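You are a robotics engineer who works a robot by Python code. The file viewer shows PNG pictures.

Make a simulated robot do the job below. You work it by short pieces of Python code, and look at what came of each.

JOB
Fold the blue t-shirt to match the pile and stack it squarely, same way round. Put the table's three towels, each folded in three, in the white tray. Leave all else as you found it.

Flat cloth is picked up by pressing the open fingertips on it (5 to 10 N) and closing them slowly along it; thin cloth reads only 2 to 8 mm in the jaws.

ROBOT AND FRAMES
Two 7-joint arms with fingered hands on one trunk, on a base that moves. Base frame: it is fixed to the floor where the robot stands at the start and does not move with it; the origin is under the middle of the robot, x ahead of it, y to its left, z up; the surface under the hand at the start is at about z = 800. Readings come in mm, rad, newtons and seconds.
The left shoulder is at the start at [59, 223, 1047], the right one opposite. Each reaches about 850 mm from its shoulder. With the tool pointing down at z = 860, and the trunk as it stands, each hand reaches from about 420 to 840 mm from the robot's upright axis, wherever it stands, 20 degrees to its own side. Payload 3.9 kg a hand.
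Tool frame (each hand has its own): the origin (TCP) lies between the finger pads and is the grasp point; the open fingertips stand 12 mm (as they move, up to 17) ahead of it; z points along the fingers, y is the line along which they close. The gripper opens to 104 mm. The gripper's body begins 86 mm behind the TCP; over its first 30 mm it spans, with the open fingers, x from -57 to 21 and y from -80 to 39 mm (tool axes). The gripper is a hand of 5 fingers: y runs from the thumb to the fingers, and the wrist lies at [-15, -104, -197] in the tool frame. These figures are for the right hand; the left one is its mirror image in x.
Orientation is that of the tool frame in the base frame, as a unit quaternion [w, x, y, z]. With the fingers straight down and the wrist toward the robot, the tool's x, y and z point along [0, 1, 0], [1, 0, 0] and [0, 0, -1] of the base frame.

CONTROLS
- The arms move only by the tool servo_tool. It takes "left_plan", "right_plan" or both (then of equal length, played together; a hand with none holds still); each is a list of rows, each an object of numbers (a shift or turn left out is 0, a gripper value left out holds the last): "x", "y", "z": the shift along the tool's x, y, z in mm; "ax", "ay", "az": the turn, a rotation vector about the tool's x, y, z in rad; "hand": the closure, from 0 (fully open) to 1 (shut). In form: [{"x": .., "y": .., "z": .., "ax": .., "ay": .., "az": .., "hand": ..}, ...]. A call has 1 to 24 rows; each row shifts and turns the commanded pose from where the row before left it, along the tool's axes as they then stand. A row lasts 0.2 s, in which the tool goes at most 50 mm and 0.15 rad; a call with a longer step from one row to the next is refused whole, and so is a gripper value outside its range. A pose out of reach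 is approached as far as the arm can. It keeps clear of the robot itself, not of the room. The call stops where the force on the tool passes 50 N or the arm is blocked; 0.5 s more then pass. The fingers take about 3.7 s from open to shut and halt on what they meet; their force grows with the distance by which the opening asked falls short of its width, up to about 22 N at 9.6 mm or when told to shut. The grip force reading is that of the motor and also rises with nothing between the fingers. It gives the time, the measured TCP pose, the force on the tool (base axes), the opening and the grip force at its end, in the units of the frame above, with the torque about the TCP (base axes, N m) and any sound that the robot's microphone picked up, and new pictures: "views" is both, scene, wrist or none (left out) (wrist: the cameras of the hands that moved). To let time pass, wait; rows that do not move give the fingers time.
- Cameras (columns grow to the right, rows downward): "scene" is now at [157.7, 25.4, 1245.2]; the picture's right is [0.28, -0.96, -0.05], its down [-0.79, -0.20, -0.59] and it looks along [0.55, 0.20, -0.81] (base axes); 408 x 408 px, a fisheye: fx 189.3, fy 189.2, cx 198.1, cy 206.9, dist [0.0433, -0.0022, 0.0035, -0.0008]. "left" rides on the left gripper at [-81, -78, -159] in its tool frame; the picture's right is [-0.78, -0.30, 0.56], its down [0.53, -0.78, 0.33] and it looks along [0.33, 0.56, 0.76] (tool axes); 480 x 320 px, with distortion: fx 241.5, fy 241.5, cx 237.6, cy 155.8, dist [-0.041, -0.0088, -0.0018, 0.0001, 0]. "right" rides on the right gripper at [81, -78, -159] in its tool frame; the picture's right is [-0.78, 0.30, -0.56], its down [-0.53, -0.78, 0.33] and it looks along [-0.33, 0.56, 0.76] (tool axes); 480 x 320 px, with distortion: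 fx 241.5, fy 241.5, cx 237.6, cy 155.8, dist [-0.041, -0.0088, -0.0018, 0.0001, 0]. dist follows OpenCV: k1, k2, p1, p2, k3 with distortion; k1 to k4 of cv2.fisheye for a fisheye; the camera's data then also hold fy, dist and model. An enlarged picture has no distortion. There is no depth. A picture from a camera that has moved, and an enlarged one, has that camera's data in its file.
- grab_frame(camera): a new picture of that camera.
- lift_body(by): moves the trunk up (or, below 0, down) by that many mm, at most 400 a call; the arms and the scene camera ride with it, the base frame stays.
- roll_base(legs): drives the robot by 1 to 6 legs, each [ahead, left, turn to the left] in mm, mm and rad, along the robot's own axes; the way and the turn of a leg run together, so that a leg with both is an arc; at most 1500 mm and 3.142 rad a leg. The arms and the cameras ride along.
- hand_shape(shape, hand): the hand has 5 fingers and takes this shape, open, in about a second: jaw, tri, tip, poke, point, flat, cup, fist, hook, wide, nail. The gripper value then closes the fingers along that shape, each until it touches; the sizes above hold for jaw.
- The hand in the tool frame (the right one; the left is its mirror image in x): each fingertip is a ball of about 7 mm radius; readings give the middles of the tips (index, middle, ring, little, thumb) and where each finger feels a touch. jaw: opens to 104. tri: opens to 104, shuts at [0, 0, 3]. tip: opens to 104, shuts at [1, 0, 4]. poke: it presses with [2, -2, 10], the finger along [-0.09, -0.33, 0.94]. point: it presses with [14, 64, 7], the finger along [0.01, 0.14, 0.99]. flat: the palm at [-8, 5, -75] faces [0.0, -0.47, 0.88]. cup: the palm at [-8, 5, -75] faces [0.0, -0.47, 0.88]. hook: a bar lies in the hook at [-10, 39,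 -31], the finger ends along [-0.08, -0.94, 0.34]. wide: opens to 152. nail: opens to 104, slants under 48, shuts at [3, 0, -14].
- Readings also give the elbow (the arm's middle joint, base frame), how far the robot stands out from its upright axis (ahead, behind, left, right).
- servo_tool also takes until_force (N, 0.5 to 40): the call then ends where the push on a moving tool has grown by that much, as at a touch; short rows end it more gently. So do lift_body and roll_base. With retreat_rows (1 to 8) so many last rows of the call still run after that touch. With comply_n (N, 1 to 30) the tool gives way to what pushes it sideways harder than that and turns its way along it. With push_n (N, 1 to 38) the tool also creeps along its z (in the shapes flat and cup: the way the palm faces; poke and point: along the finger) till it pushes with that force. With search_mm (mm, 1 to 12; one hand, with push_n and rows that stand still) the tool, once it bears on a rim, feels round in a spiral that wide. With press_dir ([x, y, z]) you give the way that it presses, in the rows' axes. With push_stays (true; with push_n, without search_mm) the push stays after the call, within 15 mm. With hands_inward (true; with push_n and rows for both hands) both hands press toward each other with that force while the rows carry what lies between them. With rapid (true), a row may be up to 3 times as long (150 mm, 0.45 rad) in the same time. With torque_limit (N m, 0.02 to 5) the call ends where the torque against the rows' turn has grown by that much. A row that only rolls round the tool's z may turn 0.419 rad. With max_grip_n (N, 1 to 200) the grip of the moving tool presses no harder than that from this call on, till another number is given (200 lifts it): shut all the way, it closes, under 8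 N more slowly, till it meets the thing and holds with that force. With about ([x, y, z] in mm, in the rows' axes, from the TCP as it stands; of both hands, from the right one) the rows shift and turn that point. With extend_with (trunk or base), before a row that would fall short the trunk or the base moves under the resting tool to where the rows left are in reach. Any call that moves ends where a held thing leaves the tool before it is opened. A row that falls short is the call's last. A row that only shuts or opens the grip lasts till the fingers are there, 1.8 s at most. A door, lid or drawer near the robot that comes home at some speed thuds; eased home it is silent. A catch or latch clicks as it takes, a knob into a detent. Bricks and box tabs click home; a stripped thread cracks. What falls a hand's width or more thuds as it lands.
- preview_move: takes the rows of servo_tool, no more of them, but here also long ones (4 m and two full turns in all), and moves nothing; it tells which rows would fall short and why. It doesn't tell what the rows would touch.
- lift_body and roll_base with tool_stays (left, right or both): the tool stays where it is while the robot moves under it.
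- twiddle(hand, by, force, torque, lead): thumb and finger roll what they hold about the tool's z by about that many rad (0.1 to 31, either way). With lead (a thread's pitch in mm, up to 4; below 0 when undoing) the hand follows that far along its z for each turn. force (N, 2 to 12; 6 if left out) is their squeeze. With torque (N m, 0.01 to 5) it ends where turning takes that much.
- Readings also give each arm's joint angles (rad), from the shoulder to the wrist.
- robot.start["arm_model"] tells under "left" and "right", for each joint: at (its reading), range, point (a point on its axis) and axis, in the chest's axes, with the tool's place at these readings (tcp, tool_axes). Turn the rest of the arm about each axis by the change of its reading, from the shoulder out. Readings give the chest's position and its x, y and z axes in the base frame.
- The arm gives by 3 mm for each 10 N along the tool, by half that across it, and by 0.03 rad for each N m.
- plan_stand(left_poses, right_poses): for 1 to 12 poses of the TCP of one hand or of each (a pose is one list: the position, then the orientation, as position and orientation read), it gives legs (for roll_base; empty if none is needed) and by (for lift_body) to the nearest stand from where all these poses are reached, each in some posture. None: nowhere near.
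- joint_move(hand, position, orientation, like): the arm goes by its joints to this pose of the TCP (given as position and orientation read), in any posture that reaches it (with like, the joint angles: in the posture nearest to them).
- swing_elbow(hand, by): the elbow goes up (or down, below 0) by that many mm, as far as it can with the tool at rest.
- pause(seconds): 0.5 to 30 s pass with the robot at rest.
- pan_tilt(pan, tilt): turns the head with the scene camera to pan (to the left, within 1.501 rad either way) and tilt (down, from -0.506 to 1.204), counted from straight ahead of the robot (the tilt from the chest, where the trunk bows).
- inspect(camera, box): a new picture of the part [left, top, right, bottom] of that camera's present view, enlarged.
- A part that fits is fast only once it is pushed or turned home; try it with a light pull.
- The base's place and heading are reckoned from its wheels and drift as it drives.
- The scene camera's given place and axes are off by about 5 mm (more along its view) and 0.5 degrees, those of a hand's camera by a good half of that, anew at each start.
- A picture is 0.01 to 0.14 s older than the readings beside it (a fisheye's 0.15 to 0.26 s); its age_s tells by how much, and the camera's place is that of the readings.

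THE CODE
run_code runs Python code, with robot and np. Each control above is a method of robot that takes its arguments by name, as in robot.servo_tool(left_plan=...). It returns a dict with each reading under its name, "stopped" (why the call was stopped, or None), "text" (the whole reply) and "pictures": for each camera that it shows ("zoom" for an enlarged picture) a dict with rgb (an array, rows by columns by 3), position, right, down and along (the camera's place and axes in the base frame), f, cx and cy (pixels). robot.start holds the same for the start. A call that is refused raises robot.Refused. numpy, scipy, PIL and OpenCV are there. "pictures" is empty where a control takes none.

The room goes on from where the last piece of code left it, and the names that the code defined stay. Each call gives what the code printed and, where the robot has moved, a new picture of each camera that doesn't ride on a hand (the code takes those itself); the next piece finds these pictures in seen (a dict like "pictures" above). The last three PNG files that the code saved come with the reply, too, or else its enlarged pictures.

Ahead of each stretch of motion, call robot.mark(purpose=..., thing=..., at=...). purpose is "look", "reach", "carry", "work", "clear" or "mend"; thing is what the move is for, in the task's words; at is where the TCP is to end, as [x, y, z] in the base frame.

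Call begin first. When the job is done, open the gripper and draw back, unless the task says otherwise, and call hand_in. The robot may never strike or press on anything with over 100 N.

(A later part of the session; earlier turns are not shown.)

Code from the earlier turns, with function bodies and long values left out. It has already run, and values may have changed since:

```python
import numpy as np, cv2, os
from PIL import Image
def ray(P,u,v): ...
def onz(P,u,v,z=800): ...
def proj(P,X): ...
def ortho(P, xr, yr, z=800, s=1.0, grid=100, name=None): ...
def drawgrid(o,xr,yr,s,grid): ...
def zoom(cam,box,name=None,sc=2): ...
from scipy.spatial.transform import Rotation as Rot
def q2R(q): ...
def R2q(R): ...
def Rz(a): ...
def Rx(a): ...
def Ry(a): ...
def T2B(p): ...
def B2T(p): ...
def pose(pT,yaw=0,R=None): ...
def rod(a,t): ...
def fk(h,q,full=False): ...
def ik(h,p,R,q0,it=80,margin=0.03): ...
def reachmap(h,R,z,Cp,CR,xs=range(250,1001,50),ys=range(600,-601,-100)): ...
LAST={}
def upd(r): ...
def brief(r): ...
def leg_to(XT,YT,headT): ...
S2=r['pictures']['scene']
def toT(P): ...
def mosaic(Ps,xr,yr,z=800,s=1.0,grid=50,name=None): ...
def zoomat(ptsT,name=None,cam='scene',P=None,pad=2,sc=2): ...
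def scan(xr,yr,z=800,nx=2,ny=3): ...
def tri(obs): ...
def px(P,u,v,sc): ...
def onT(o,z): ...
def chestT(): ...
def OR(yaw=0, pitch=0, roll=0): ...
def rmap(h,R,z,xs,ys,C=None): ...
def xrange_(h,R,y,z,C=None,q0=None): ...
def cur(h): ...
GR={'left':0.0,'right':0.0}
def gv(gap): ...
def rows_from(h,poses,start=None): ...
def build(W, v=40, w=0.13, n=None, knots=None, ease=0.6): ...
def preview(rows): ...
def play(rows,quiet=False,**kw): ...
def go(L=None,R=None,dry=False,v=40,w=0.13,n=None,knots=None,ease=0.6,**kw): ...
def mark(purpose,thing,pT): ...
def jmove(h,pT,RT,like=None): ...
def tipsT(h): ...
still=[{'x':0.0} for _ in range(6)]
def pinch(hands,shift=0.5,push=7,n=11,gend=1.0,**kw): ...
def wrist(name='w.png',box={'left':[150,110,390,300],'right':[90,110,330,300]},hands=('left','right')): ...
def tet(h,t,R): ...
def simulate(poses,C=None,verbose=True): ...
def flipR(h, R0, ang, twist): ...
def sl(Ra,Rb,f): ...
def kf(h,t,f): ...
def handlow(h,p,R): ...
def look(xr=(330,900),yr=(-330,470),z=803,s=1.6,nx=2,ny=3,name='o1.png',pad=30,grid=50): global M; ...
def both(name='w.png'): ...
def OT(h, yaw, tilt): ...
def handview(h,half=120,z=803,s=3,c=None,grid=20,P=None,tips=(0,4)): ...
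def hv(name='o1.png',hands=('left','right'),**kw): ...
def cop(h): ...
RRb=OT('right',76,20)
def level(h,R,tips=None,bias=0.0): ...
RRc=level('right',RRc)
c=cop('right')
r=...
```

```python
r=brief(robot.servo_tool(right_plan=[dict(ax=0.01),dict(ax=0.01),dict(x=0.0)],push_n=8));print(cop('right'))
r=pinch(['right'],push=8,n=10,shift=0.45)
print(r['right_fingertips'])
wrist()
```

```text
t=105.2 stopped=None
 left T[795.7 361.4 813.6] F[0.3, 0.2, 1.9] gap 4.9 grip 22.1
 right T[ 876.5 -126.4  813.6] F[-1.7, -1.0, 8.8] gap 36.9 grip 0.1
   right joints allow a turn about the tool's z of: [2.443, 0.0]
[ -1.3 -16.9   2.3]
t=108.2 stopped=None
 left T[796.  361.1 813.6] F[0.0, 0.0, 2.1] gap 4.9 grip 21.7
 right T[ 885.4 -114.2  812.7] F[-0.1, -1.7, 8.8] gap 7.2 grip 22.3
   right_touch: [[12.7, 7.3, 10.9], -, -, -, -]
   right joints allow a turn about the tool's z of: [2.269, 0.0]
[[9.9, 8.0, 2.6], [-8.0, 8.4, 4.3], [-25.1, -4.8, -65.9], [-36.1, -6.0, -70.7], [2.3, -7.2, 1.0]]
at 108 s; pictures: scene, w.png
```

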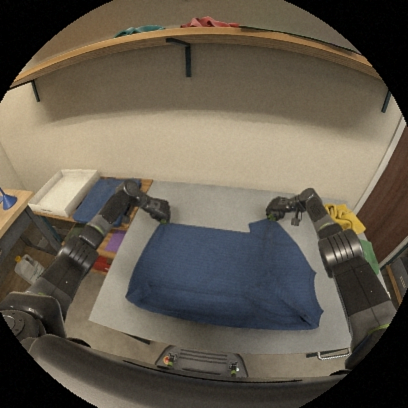

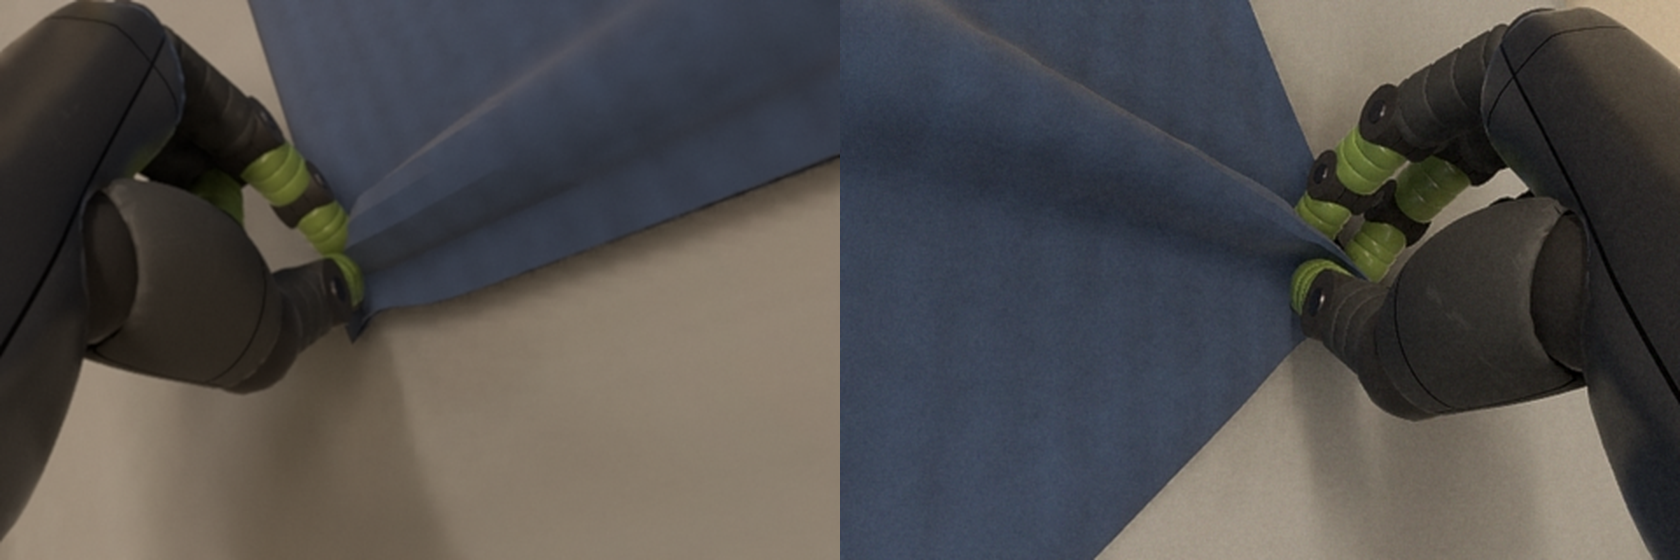

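```python
look(xr=(350,950))
pl,Rl=cur('left');pr,Rr=cur('right')
def pitch(a,R): return Ry(np.radians(-a))@R
Lw=[([760,364,850],pitch(12,Rl)),([700,368,882],pitch(28,Rl)),([655,370,865],pitch(38,Rl)),([622,372,840],pitch(42,Rl))]
Rw=[([805,-114,895],pitch(10,Rr)),([690,-110,975],pitch(25,Rr)),([590,-108,930],pitch(35,Rz(.15)@Rr)),([505,-104,860],pitch(38,Rz(.3)@Rr))]
go(L=Lw,R=Rw,v=25,dry=True)
rows,poses,_=build({'left':Lw,'right':Rw});simulate(poses)
```

```text
22 rows: every row is in reach
left fingertips at the last pose, as now bent (base frame): [[535.0, 487.0, 836.0], [487.0, 484.0, 878.0], [490.0, 487.0, 896.0], [493.0, 490.0, 908.0], [533.0, 500.0, 840.0]]
right fingertips at the last pose, as now bent (base frame): [[509.0, 11.0, 848.0], [523.0, 11.0, 863.0], [481.0, -14.0, 915.0], [485.0, -17.0, 927.0], [514.0, -5.0, 853.0]]
left max err 0.0 0.000 min elbow z 1003 min wrist z 958 end elbow [ 193.  603. 1015.] end wrist [462. 474. 958.] q [-0.19  0.95 -0.27  1.99  1.39 -0.36 -1.84]
right max err 0.2 0.000 min elbow z 1020 min wrist z 981 end elbow [ 131. -395. 1079.] end wrist [ 348. -209.  981.] q [-0.7   1.09 -0.11  2.34  0.37 -0.16 -0.68]
at 108 s; pictures: scene, o1.png
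```

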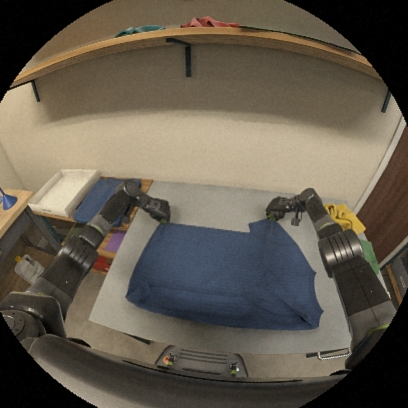

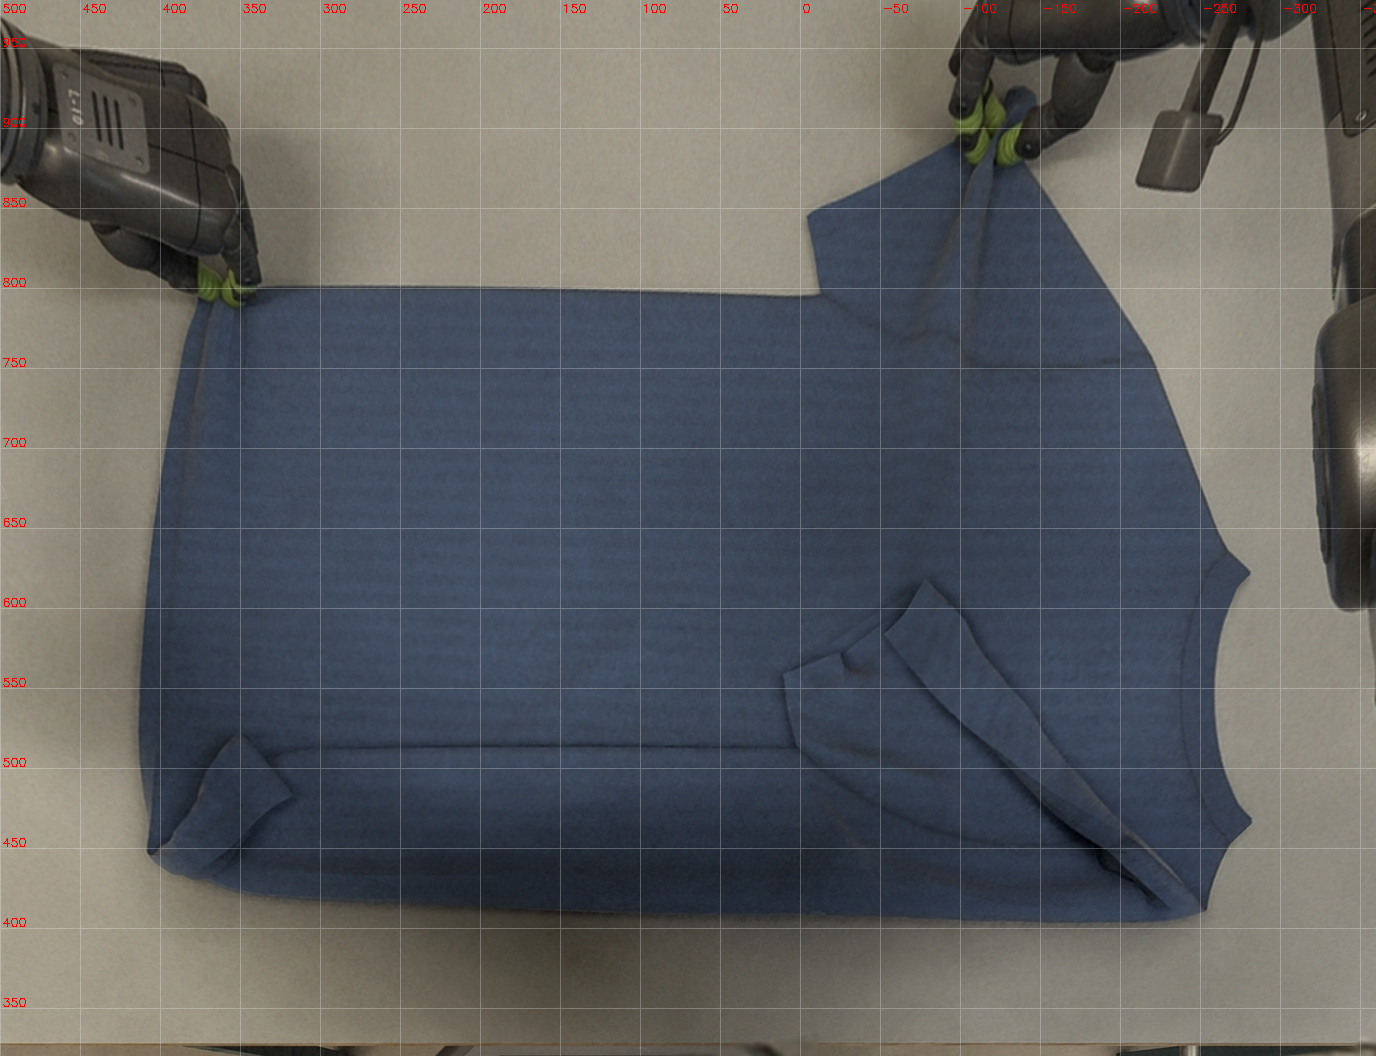

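```python
Lw=[([762,365,846],pitch(12,Rl)),([705,369,880],pitch(28,Rl)),([665,372,860],pitch(38,Rl)),([635,374,836],pitch(42,Rl))]
Rw=[([808,-116,890],pitch(10,Rr)),([700,-116,968],pitch(25,Rr)),([615,-116,925],pitch(35,Rz(.15)@Rr)),([535,-114,858],pitch(38,Rz(.3)@Rr))]
mark('work','blue t-shirt',[620,374,825])
r=go(L=Lw,R=Rw,v=22,max_grip_n=12)
look(xr=(350,850))
_=both()
```

```text
t=111.0 stopped=stopped in row 10 (left hand): the held thing left the tool; the commanded pose is now the measured one
 left T[741.5 366.5 862.5] F[0.6, 0.4, 0.1] gap 0.0 grip 3.4
 right T[ 764.1 -114.9  924.5] F[-0.1, -0.5, -0.3] gap 0.8 grip 6.1
   left joints allow a turn about the tool's z of: [3.491, -1.571]
   right joints allow a turn about the tool's z of: [1.92, -2.967]
   stopped in row 10 (left hand): the held thing left the tool; the commanded pose is now the measured one
at 112 s; pictures: scene, o1.png, w.png
```

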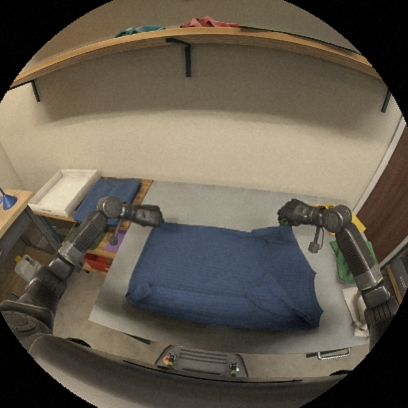

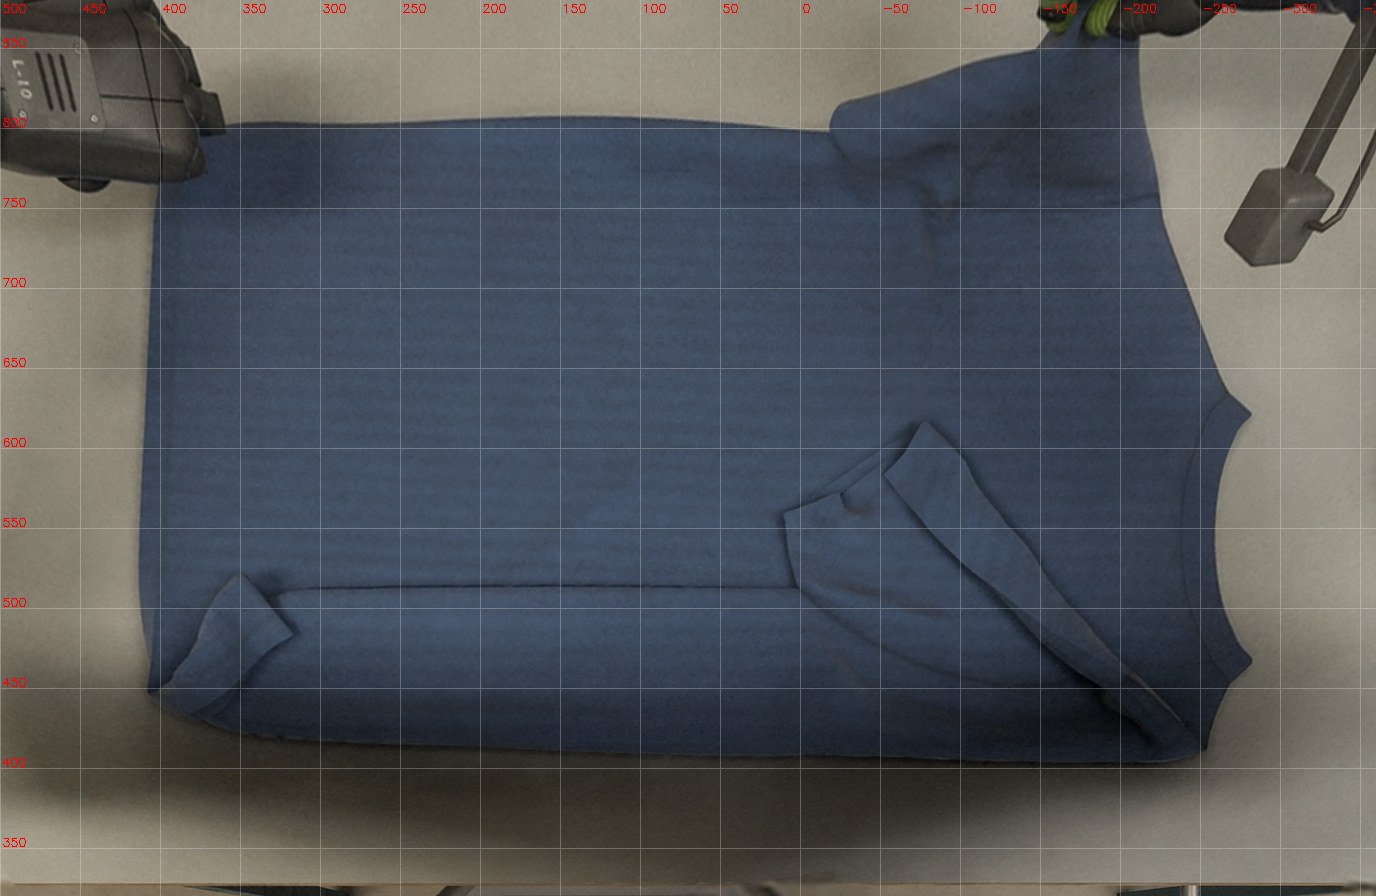

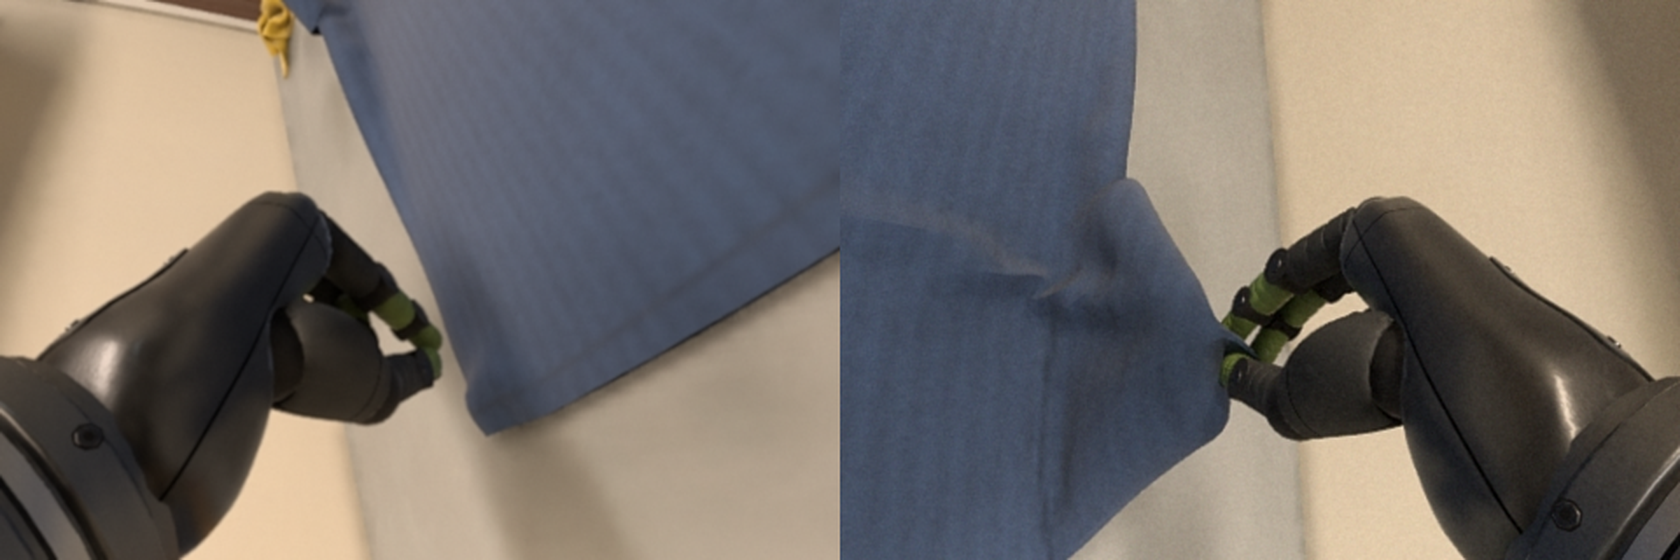

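```python
mark('mend','blue t-shirt',[790,372,812])
r=robot.servo_tool(right_plan=[dict(x=0.0,hand=1.0)],max_grip_n=200);upd(r)
r=brief(robot.hand_shape(shape='tri',hand='left'));GR['left']=0.0
RLb=OT('left',-86,10)
r=go(L=[([787,372,836],RLb,gv(34))],max_grip_n=200,ease=0.2)
r=brief(robot.servo_tool(left_plan=still[:1]))
print(r['left_fingertips'])
hv(half=90,s=4,tips=(0,1,4),hands=('left',))
```

```text
t=113.8 stopped=None
 left T[741.1 366.5 862.6] F[0.5, 0.4, 0.4] gap 96.1 grip 0.1
 right T[ 763.7 -114.9  924.7] F[-0.1, -0.4, -0.2] gap 0.8 grip 10.0
t=117.1 stopped=None
 left T[787.  371.4 836.7] F[-0.2, 0.2, 0.4] gap 33.4 grip 0.2
 right T[ 763.8 -115.1  924.7] F[-0.2, -0.3, -0.2] gap 0.8 grip 9.9
   left joints allow a turn about the tool's z of: [0.524, -3.84]
t=117.5 stopped=None
 left T[787.1 371.4 836.7] F[-0.2, 0.2, 0.2] gap 33.4 grip 0.1
 right T[ 763.8 -115.2  924.6] F[0.0, -0.3, -0.2] gap 0.8 grip 9.5
   left joints allow a turn about the tool's z of: [0.524, -3.84]
[[-9.1, 23.9, 3.5], [7.3, 24.0, 4.9], [24.4, -7.2, -55.5], [35.8, -8.0, -61.9], [-0.3, -25.6, 2.8]]
at 118 s; pictures: scene, o1.png
```

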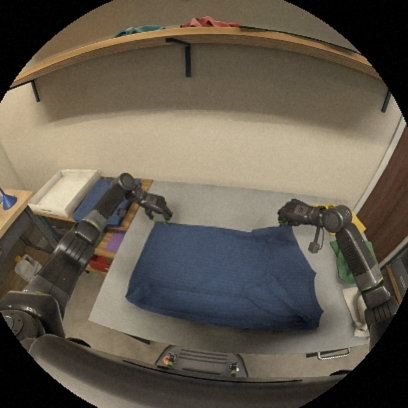

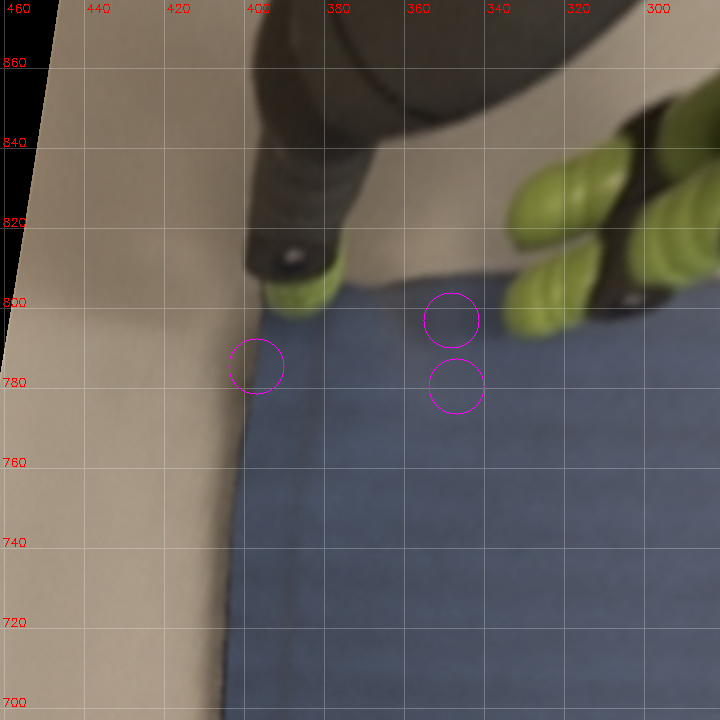

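```python
def press(hands,push=8,n=5,tol=10,verbose=True):
    r=upd(robot.servo_tool(**{h+'_plan':[dict(x=0.0)]*n for h in hands},push_n=push))
    for it in range(2):
        if min(LAST[h+'_wrist_force'][2] for h in hands)<push*0.6:
            r=upd(robot.servo_tool(**{h+'_plan':[dict(x=0.0)]*4 for h in hands},push_n=push))
    for it in range(2):
        cs={h:cop(h)[1]/(LAST[h+'_finger_gap']/2+7) for h in hands}
        if verbose: print('balance',{h:round(c,2) for h,c in cs.items()},{h:round(cur(h)[0][2],1) for h in hands})
        if max(abs(c) for c in cs.values())<0.6:break
        pl={h+'_plan':[dict(ax=float(-0.017*np.clip(cs[h],-1,1)*25/(LAST[h+'_finger_gap']/2+7)) if abs(cs[h])>0.4 else 0.0)]*2+[dict(x=0.0)] for h in hands}
        r=upd(robot.servo_tool(**pl,push_n=push))
    return r
RLc=level('left',RLb,bias=-0.7)
r=go(L=[([790,362,819],RLc)],v=15,quiet=True)
press(['left']);print(cop('left'))
r=pinch(['left'],push=8,n=10,shift=0.45)
print(r['left_fingertips'],r['right_fingertips'])
wrist()
```

```text
balance {'left': np.float64(0.67)} {'left': np.float64(814.0)}
balance {'left': np.float64(-0.75)} {'left': np.float64(814.4)}
[-16.3  23.9  -0.2]
t=124.3 stopped=None
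 left T[793.2 348.3 813.6] F[-1.5, 1.1, 9.1] gap 8.0 grip 21.5
 right T[ 763.2 -115.3  925. ] F[-0.2, -0.5, -0.4] gap 0.8 grip 9.9
   left joints allow a turn about the tool's z of: [0.349, -3.665]
[[-6.8, 9.9, 3.3], [8.5, 7.4, 2.9], [24.8, -4.1, -66.1], [37.2, -4.8, -70.7], [-0.7, -5.3, -0.5]] [[8.2, 9.5, 4.2], [-8.3, 7.3, 4.7], [-25.2, -4.0, -64.8], [-37.7, -5.8, -70.8], [1.3, -7.8, 2.7]]
at 125 s; pictures: scene, w.png
```

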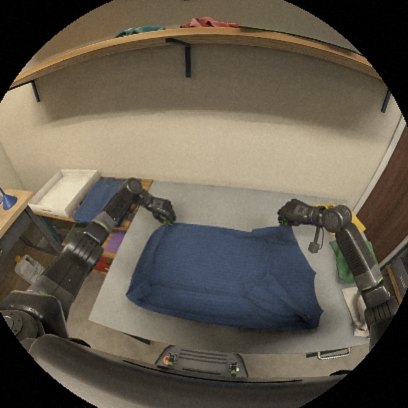

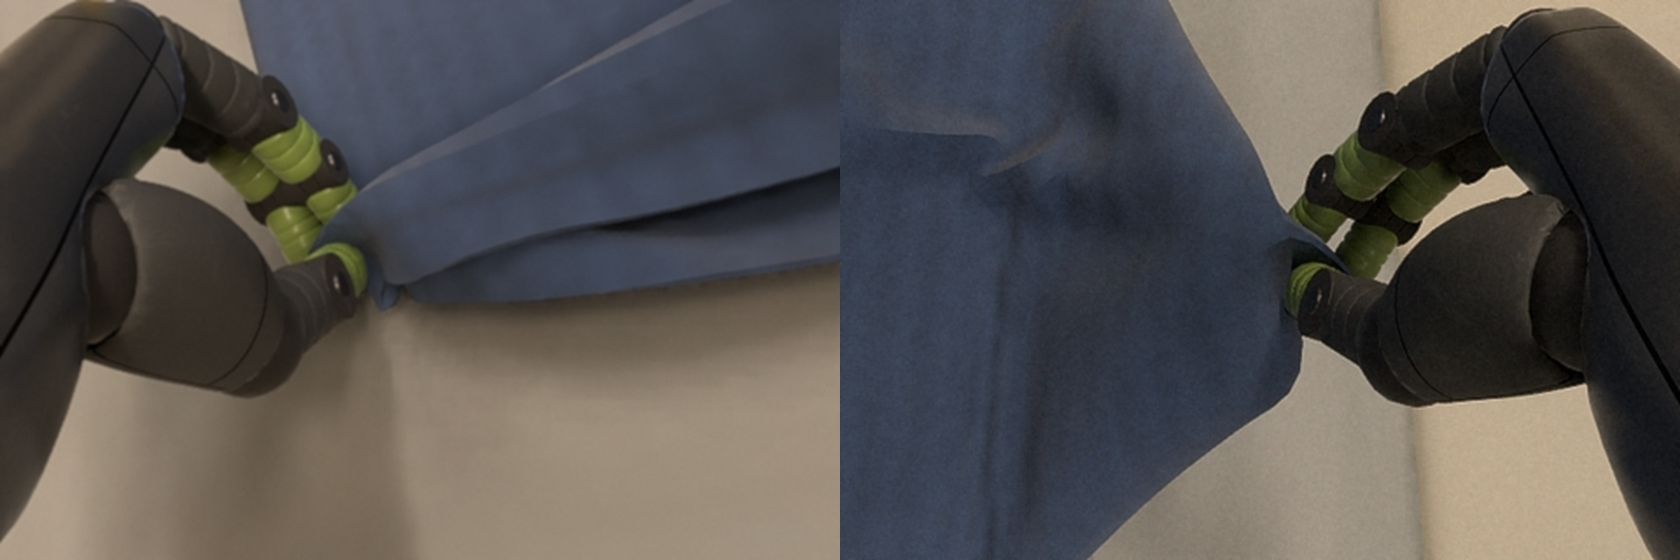

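```python
pl2,Rl2=cur('left')
Lw=[([765,353,846],pitch(14,Rl2)),([712,358,878],pitch(30,Rl2)),([672,361,860],pitch(42,Rl2)),([640,363,836],pitch(47,Rl2))]
Rw=[([745,-116,938],pitch(18,Rr)),([700,-117,966],pitch(25,Rr)),([618,-117,925],pitch(35,Rz(.15)@Rr)),([540,-115,860],pitch(38,Rz(.3)@Rr))]
mark('work','blue t-shirt',[620,363,825])
r=go(L=Lw,R=Rw,v=22)
look(xr=(350,850))
_=both()
```

```text
t=129.1 stopped=None
 left T[639.1 363.  831.6] F[0.4, 0.4, 0.3] gap 2.3 grip 22.2
 right T[ 540.4 -114.9  859.7] F[0.0, 0.0, -0.2] gap 0.8 grip 10.0
   left joints allow a turn about the tool's z of: [3.84, -1.571]
   right joints allow a turn about the tool's z of: [1.571, -3.316]
at 129 s; pictures: scene, o1.png, w.png
```

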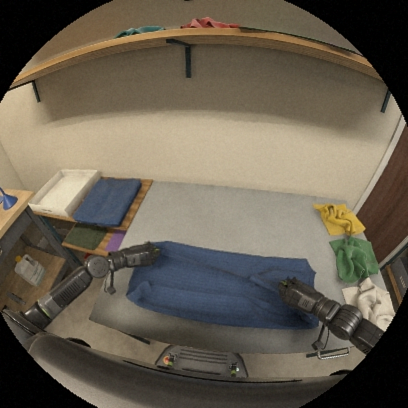

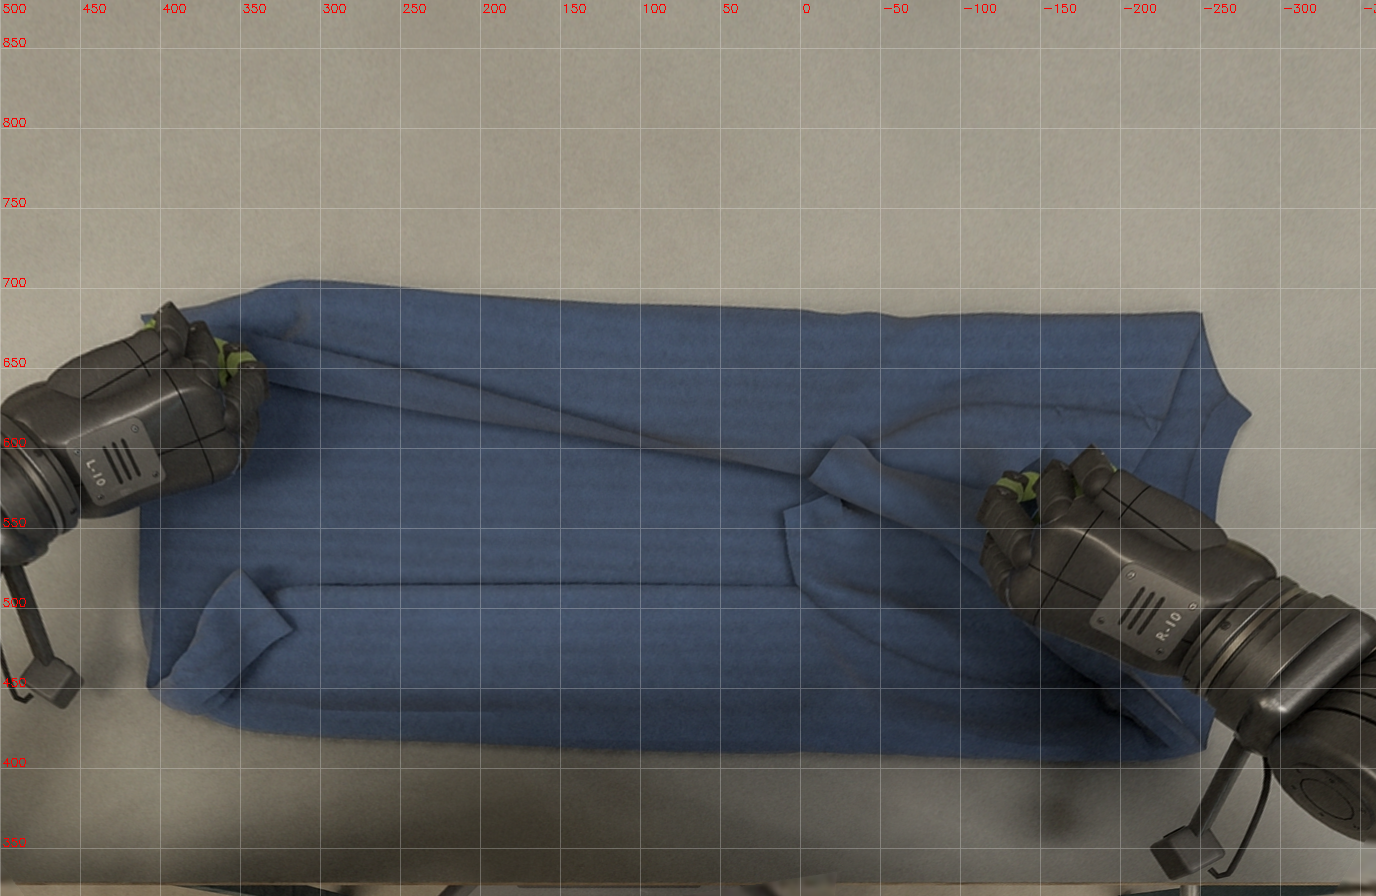

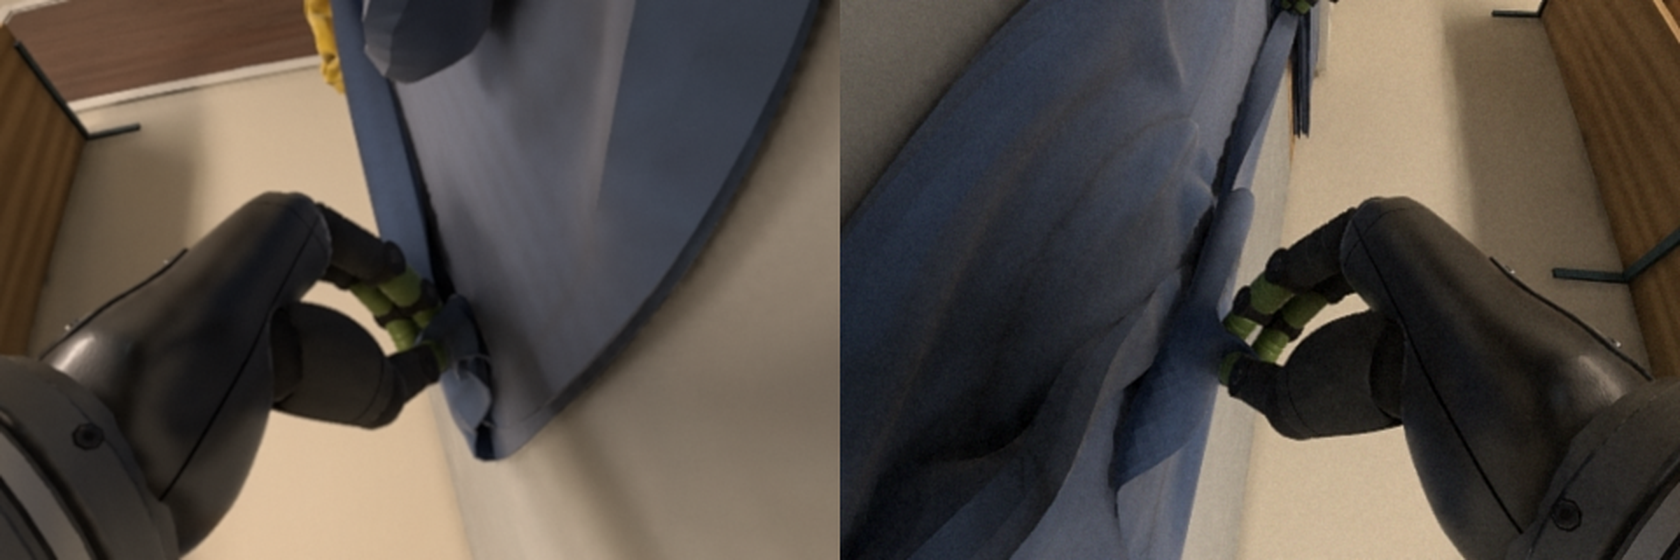

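```python
pl,Rl=cur('left');pr,Rr=cur('right')
mark('work','blue t-shirt',[515,-114,836])
r=go(L=[([633,365,830],None)],R=[([516,-114,838],None)],v=12,quiet=True)
mark('clear','blue t-shirt',[600,385,880])
r=go(L=[([630,370,832],None,gv(30)),([600,385,880],pitch(-15,Rl),gv(40))],R=[([513,-117,840],None,gv(30)),([495,-130,890],pitch(-15,Rr),gv(40))],v=20)
look(xr=(350,850))
_=both()
```

```text
t=133.1 stopped=None
 left T[599.4 384.9 879.4] F[0.3, 0.0, 0.2] gap 38.0 grip 0.1
 right T[ 494.9 -130.2  889.3] F[-0.3, -0.7, -0.4] gap 39.1 grip 0.0
   left joints allow a turn about the tool's z of: [3.665, -1.571]
   right joints allow a turn about the tool's z of: [1.396, -2.269]
at 133 s; pictures: scene, o1.png, w.png
```

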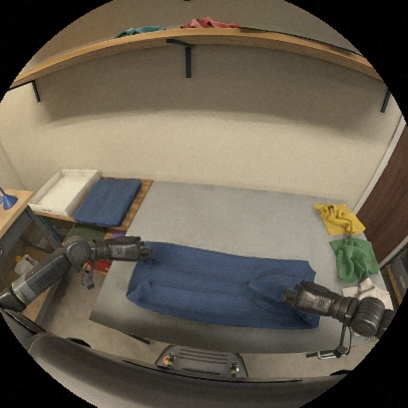

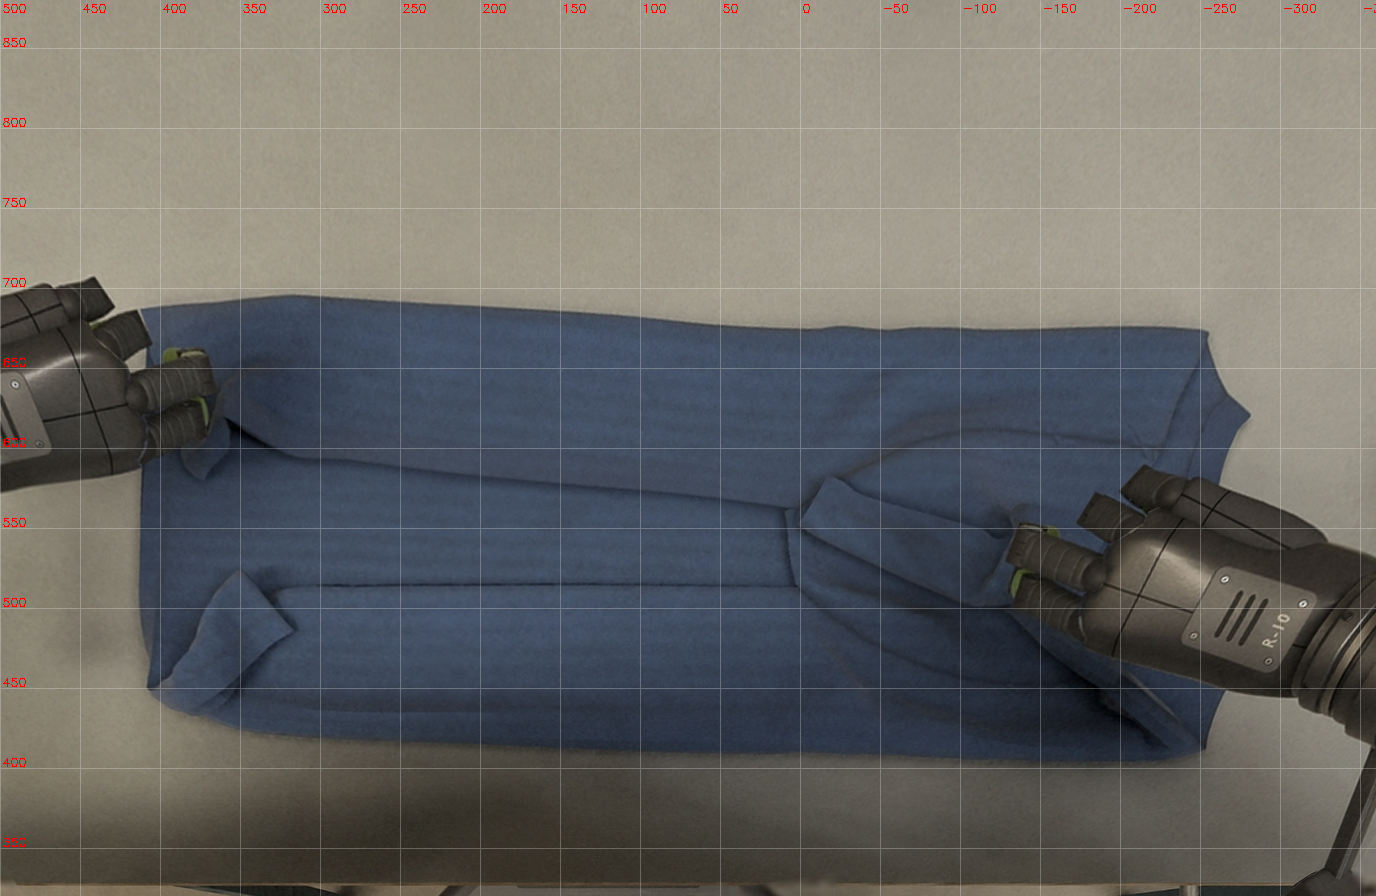

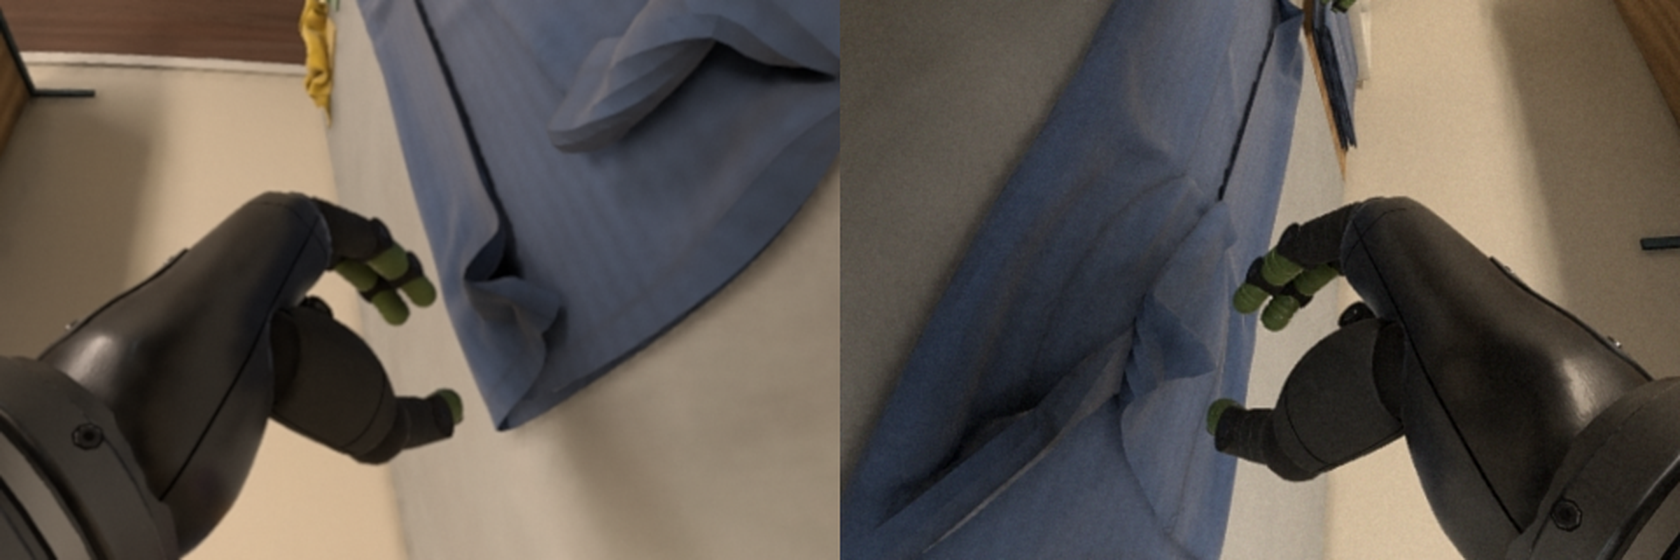

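```python
Zs=zoomat([[400,280,803],[400,440,803],[560,280,803],[560,440,803]],'z1.png')
Zl=zoom('left',[280,0,480,200],'z2.png',2)
S2T=toT(S2)
a=drawgrid(mosaic([S2],(-500,1150),(-900,1700),0,0.5,None),(-500,1150),(-900,1700),0.5,100)
Image.fromarray(a).save('o1.png')
```

```text
at 133 s; pictures: z1.png, z2.png, o1.png
```

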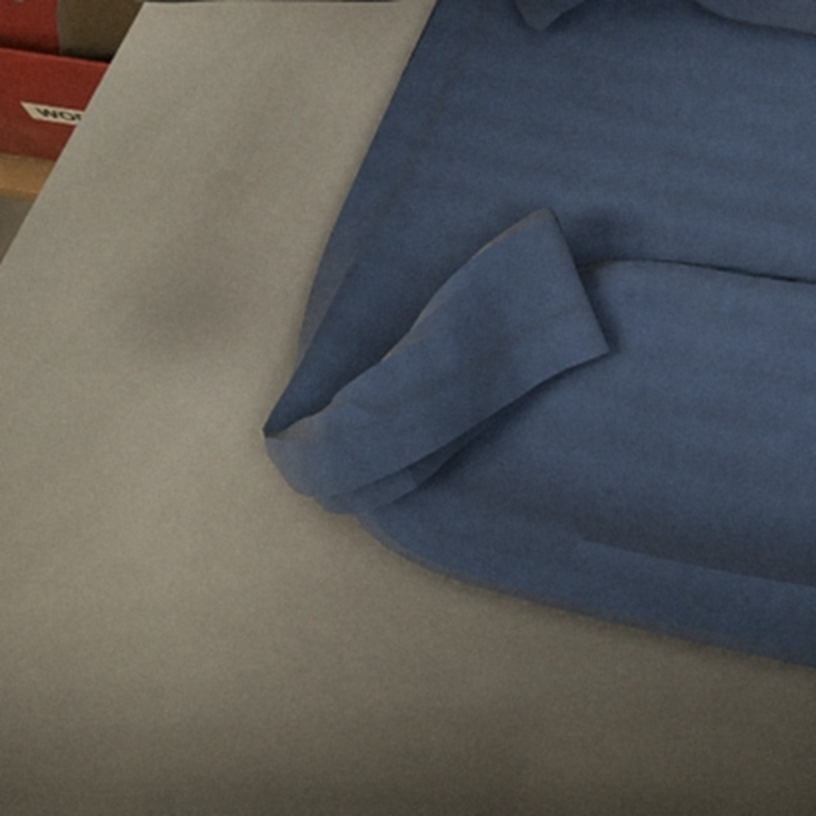

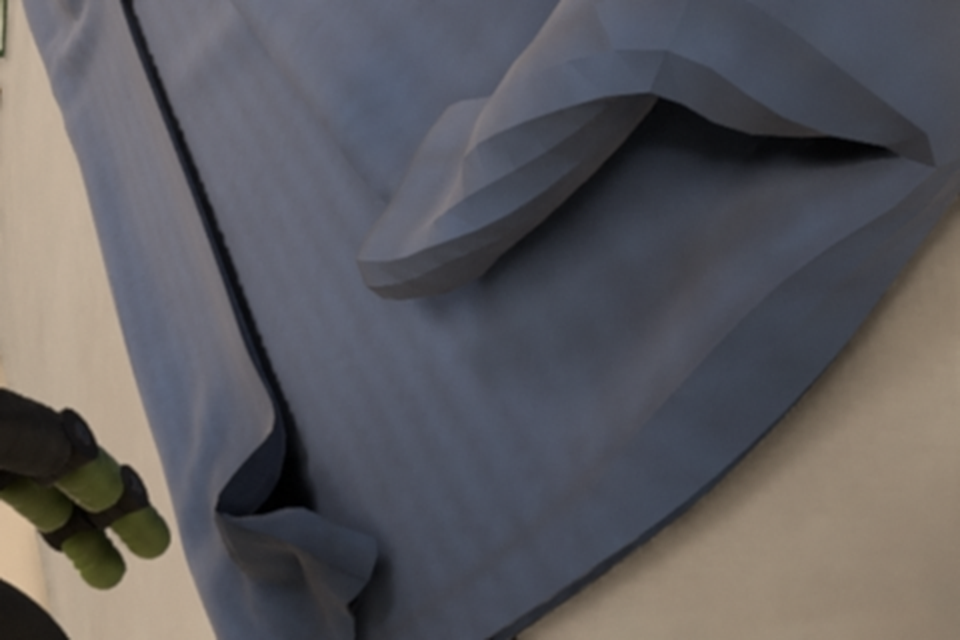

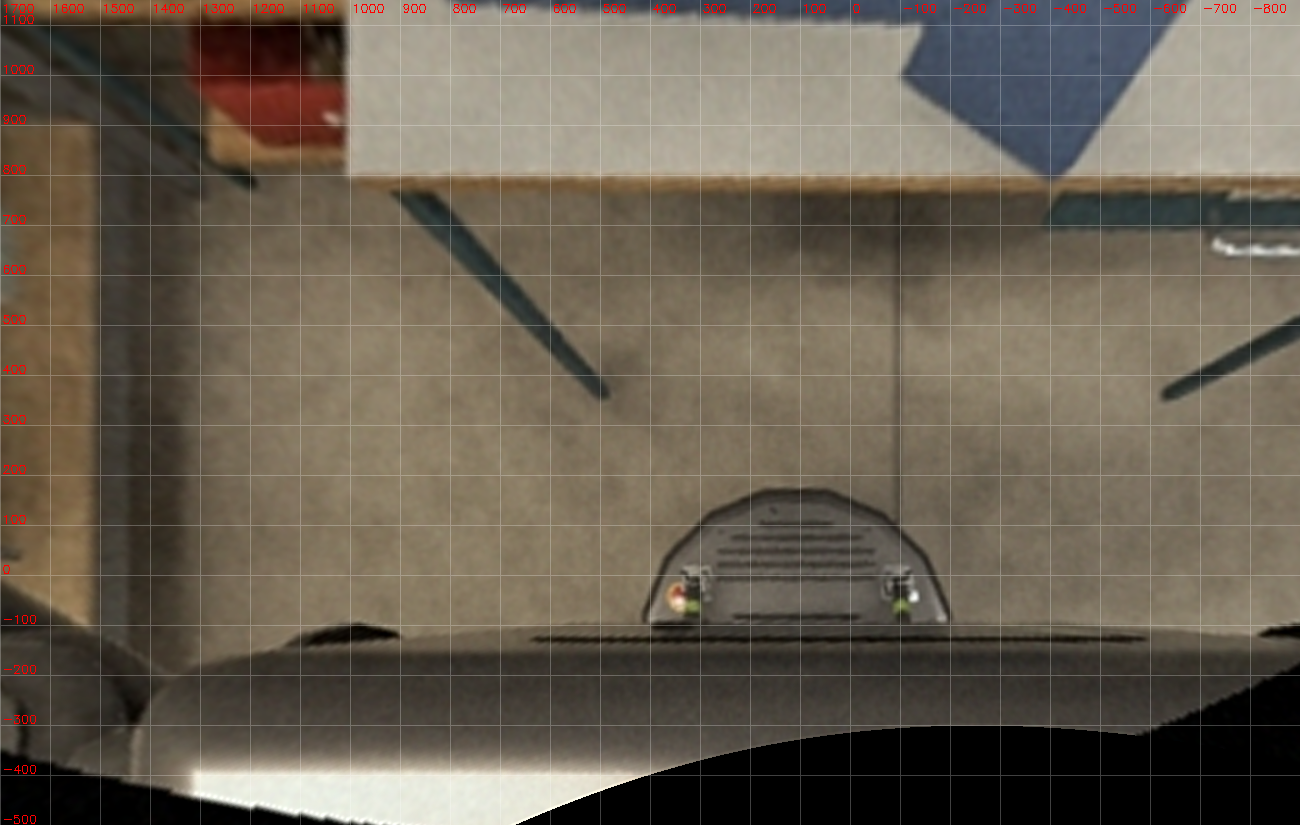

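```python
Rb=OT('left',-105,15)
Lw=[([520,310,865],Rb,gv(12)),([468,288,826],Rb,gv(4))]
Lw2=[([472,298,820],Rb),([500,365,820],Rb),([522,425,821],Rb),([528,440,850],Rb)]
go(L=Lw+Lw2,v=25,dry=True)
print(tri([px(Zs,608,351,2),px(Zl,485,100,2)]),tri([px(Zs,550,210,2),px(Zl,372,280,2)]),tri([px(Zs,266,432,2),px(Zl,932,163,2)]))
```

```text
19 rows: every row is in reach
left fingertips at the last pose, as now bent (base frame): [[417.0, 513.0, 845.0], [435.0, 512.0, 849.0], [437.0, 546.0, 911.0], [446.0, 547.0, 920.0], [429.0, 568.0, 848.0]]
(array([484.8, 315.7, 808.1]), [0.5, 0.5]) (array([514.7, 339.7, 832. ]), [2.4, 2.4]) (array([449.2, 400.8, 816.9]), [3.1, 3.1])
at 133 s; pictures: scene
```

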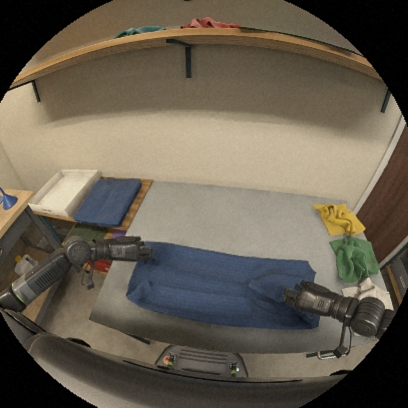

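```python
Lw=[([530,320,868],Rb,gv(14)),([478,292,835],Rb,gv(4)),([478,298,817],Rb,gv(4))]
mark('mend','blue t-shirt',[520,425,819])
r=go(L=Lw,v=25,quiet=True)
r=go(L=[([495,355,817],Rb),([516,418,818],Rb),([522,438,850],Rb)],v=14)
look(xr=(380,720),yr=(150,470),s=2.5,nx=1,ny=2)
_=both()
```

```text
t=139.4 stopped=None
 left T[522.4 437.8 849.7] F[0.2, -0.2, 0.4] gap 4.9 grip 0.0
 right T[ 495.3 -130.2  890. ] F[-0.4, -0.5, -0.4] gap 39.1 grip 0.1
   left joints allow a turn about the tool's z of: [2.269, -0.873]
at 139 s; pictures: scene, o1.png, w.png
```

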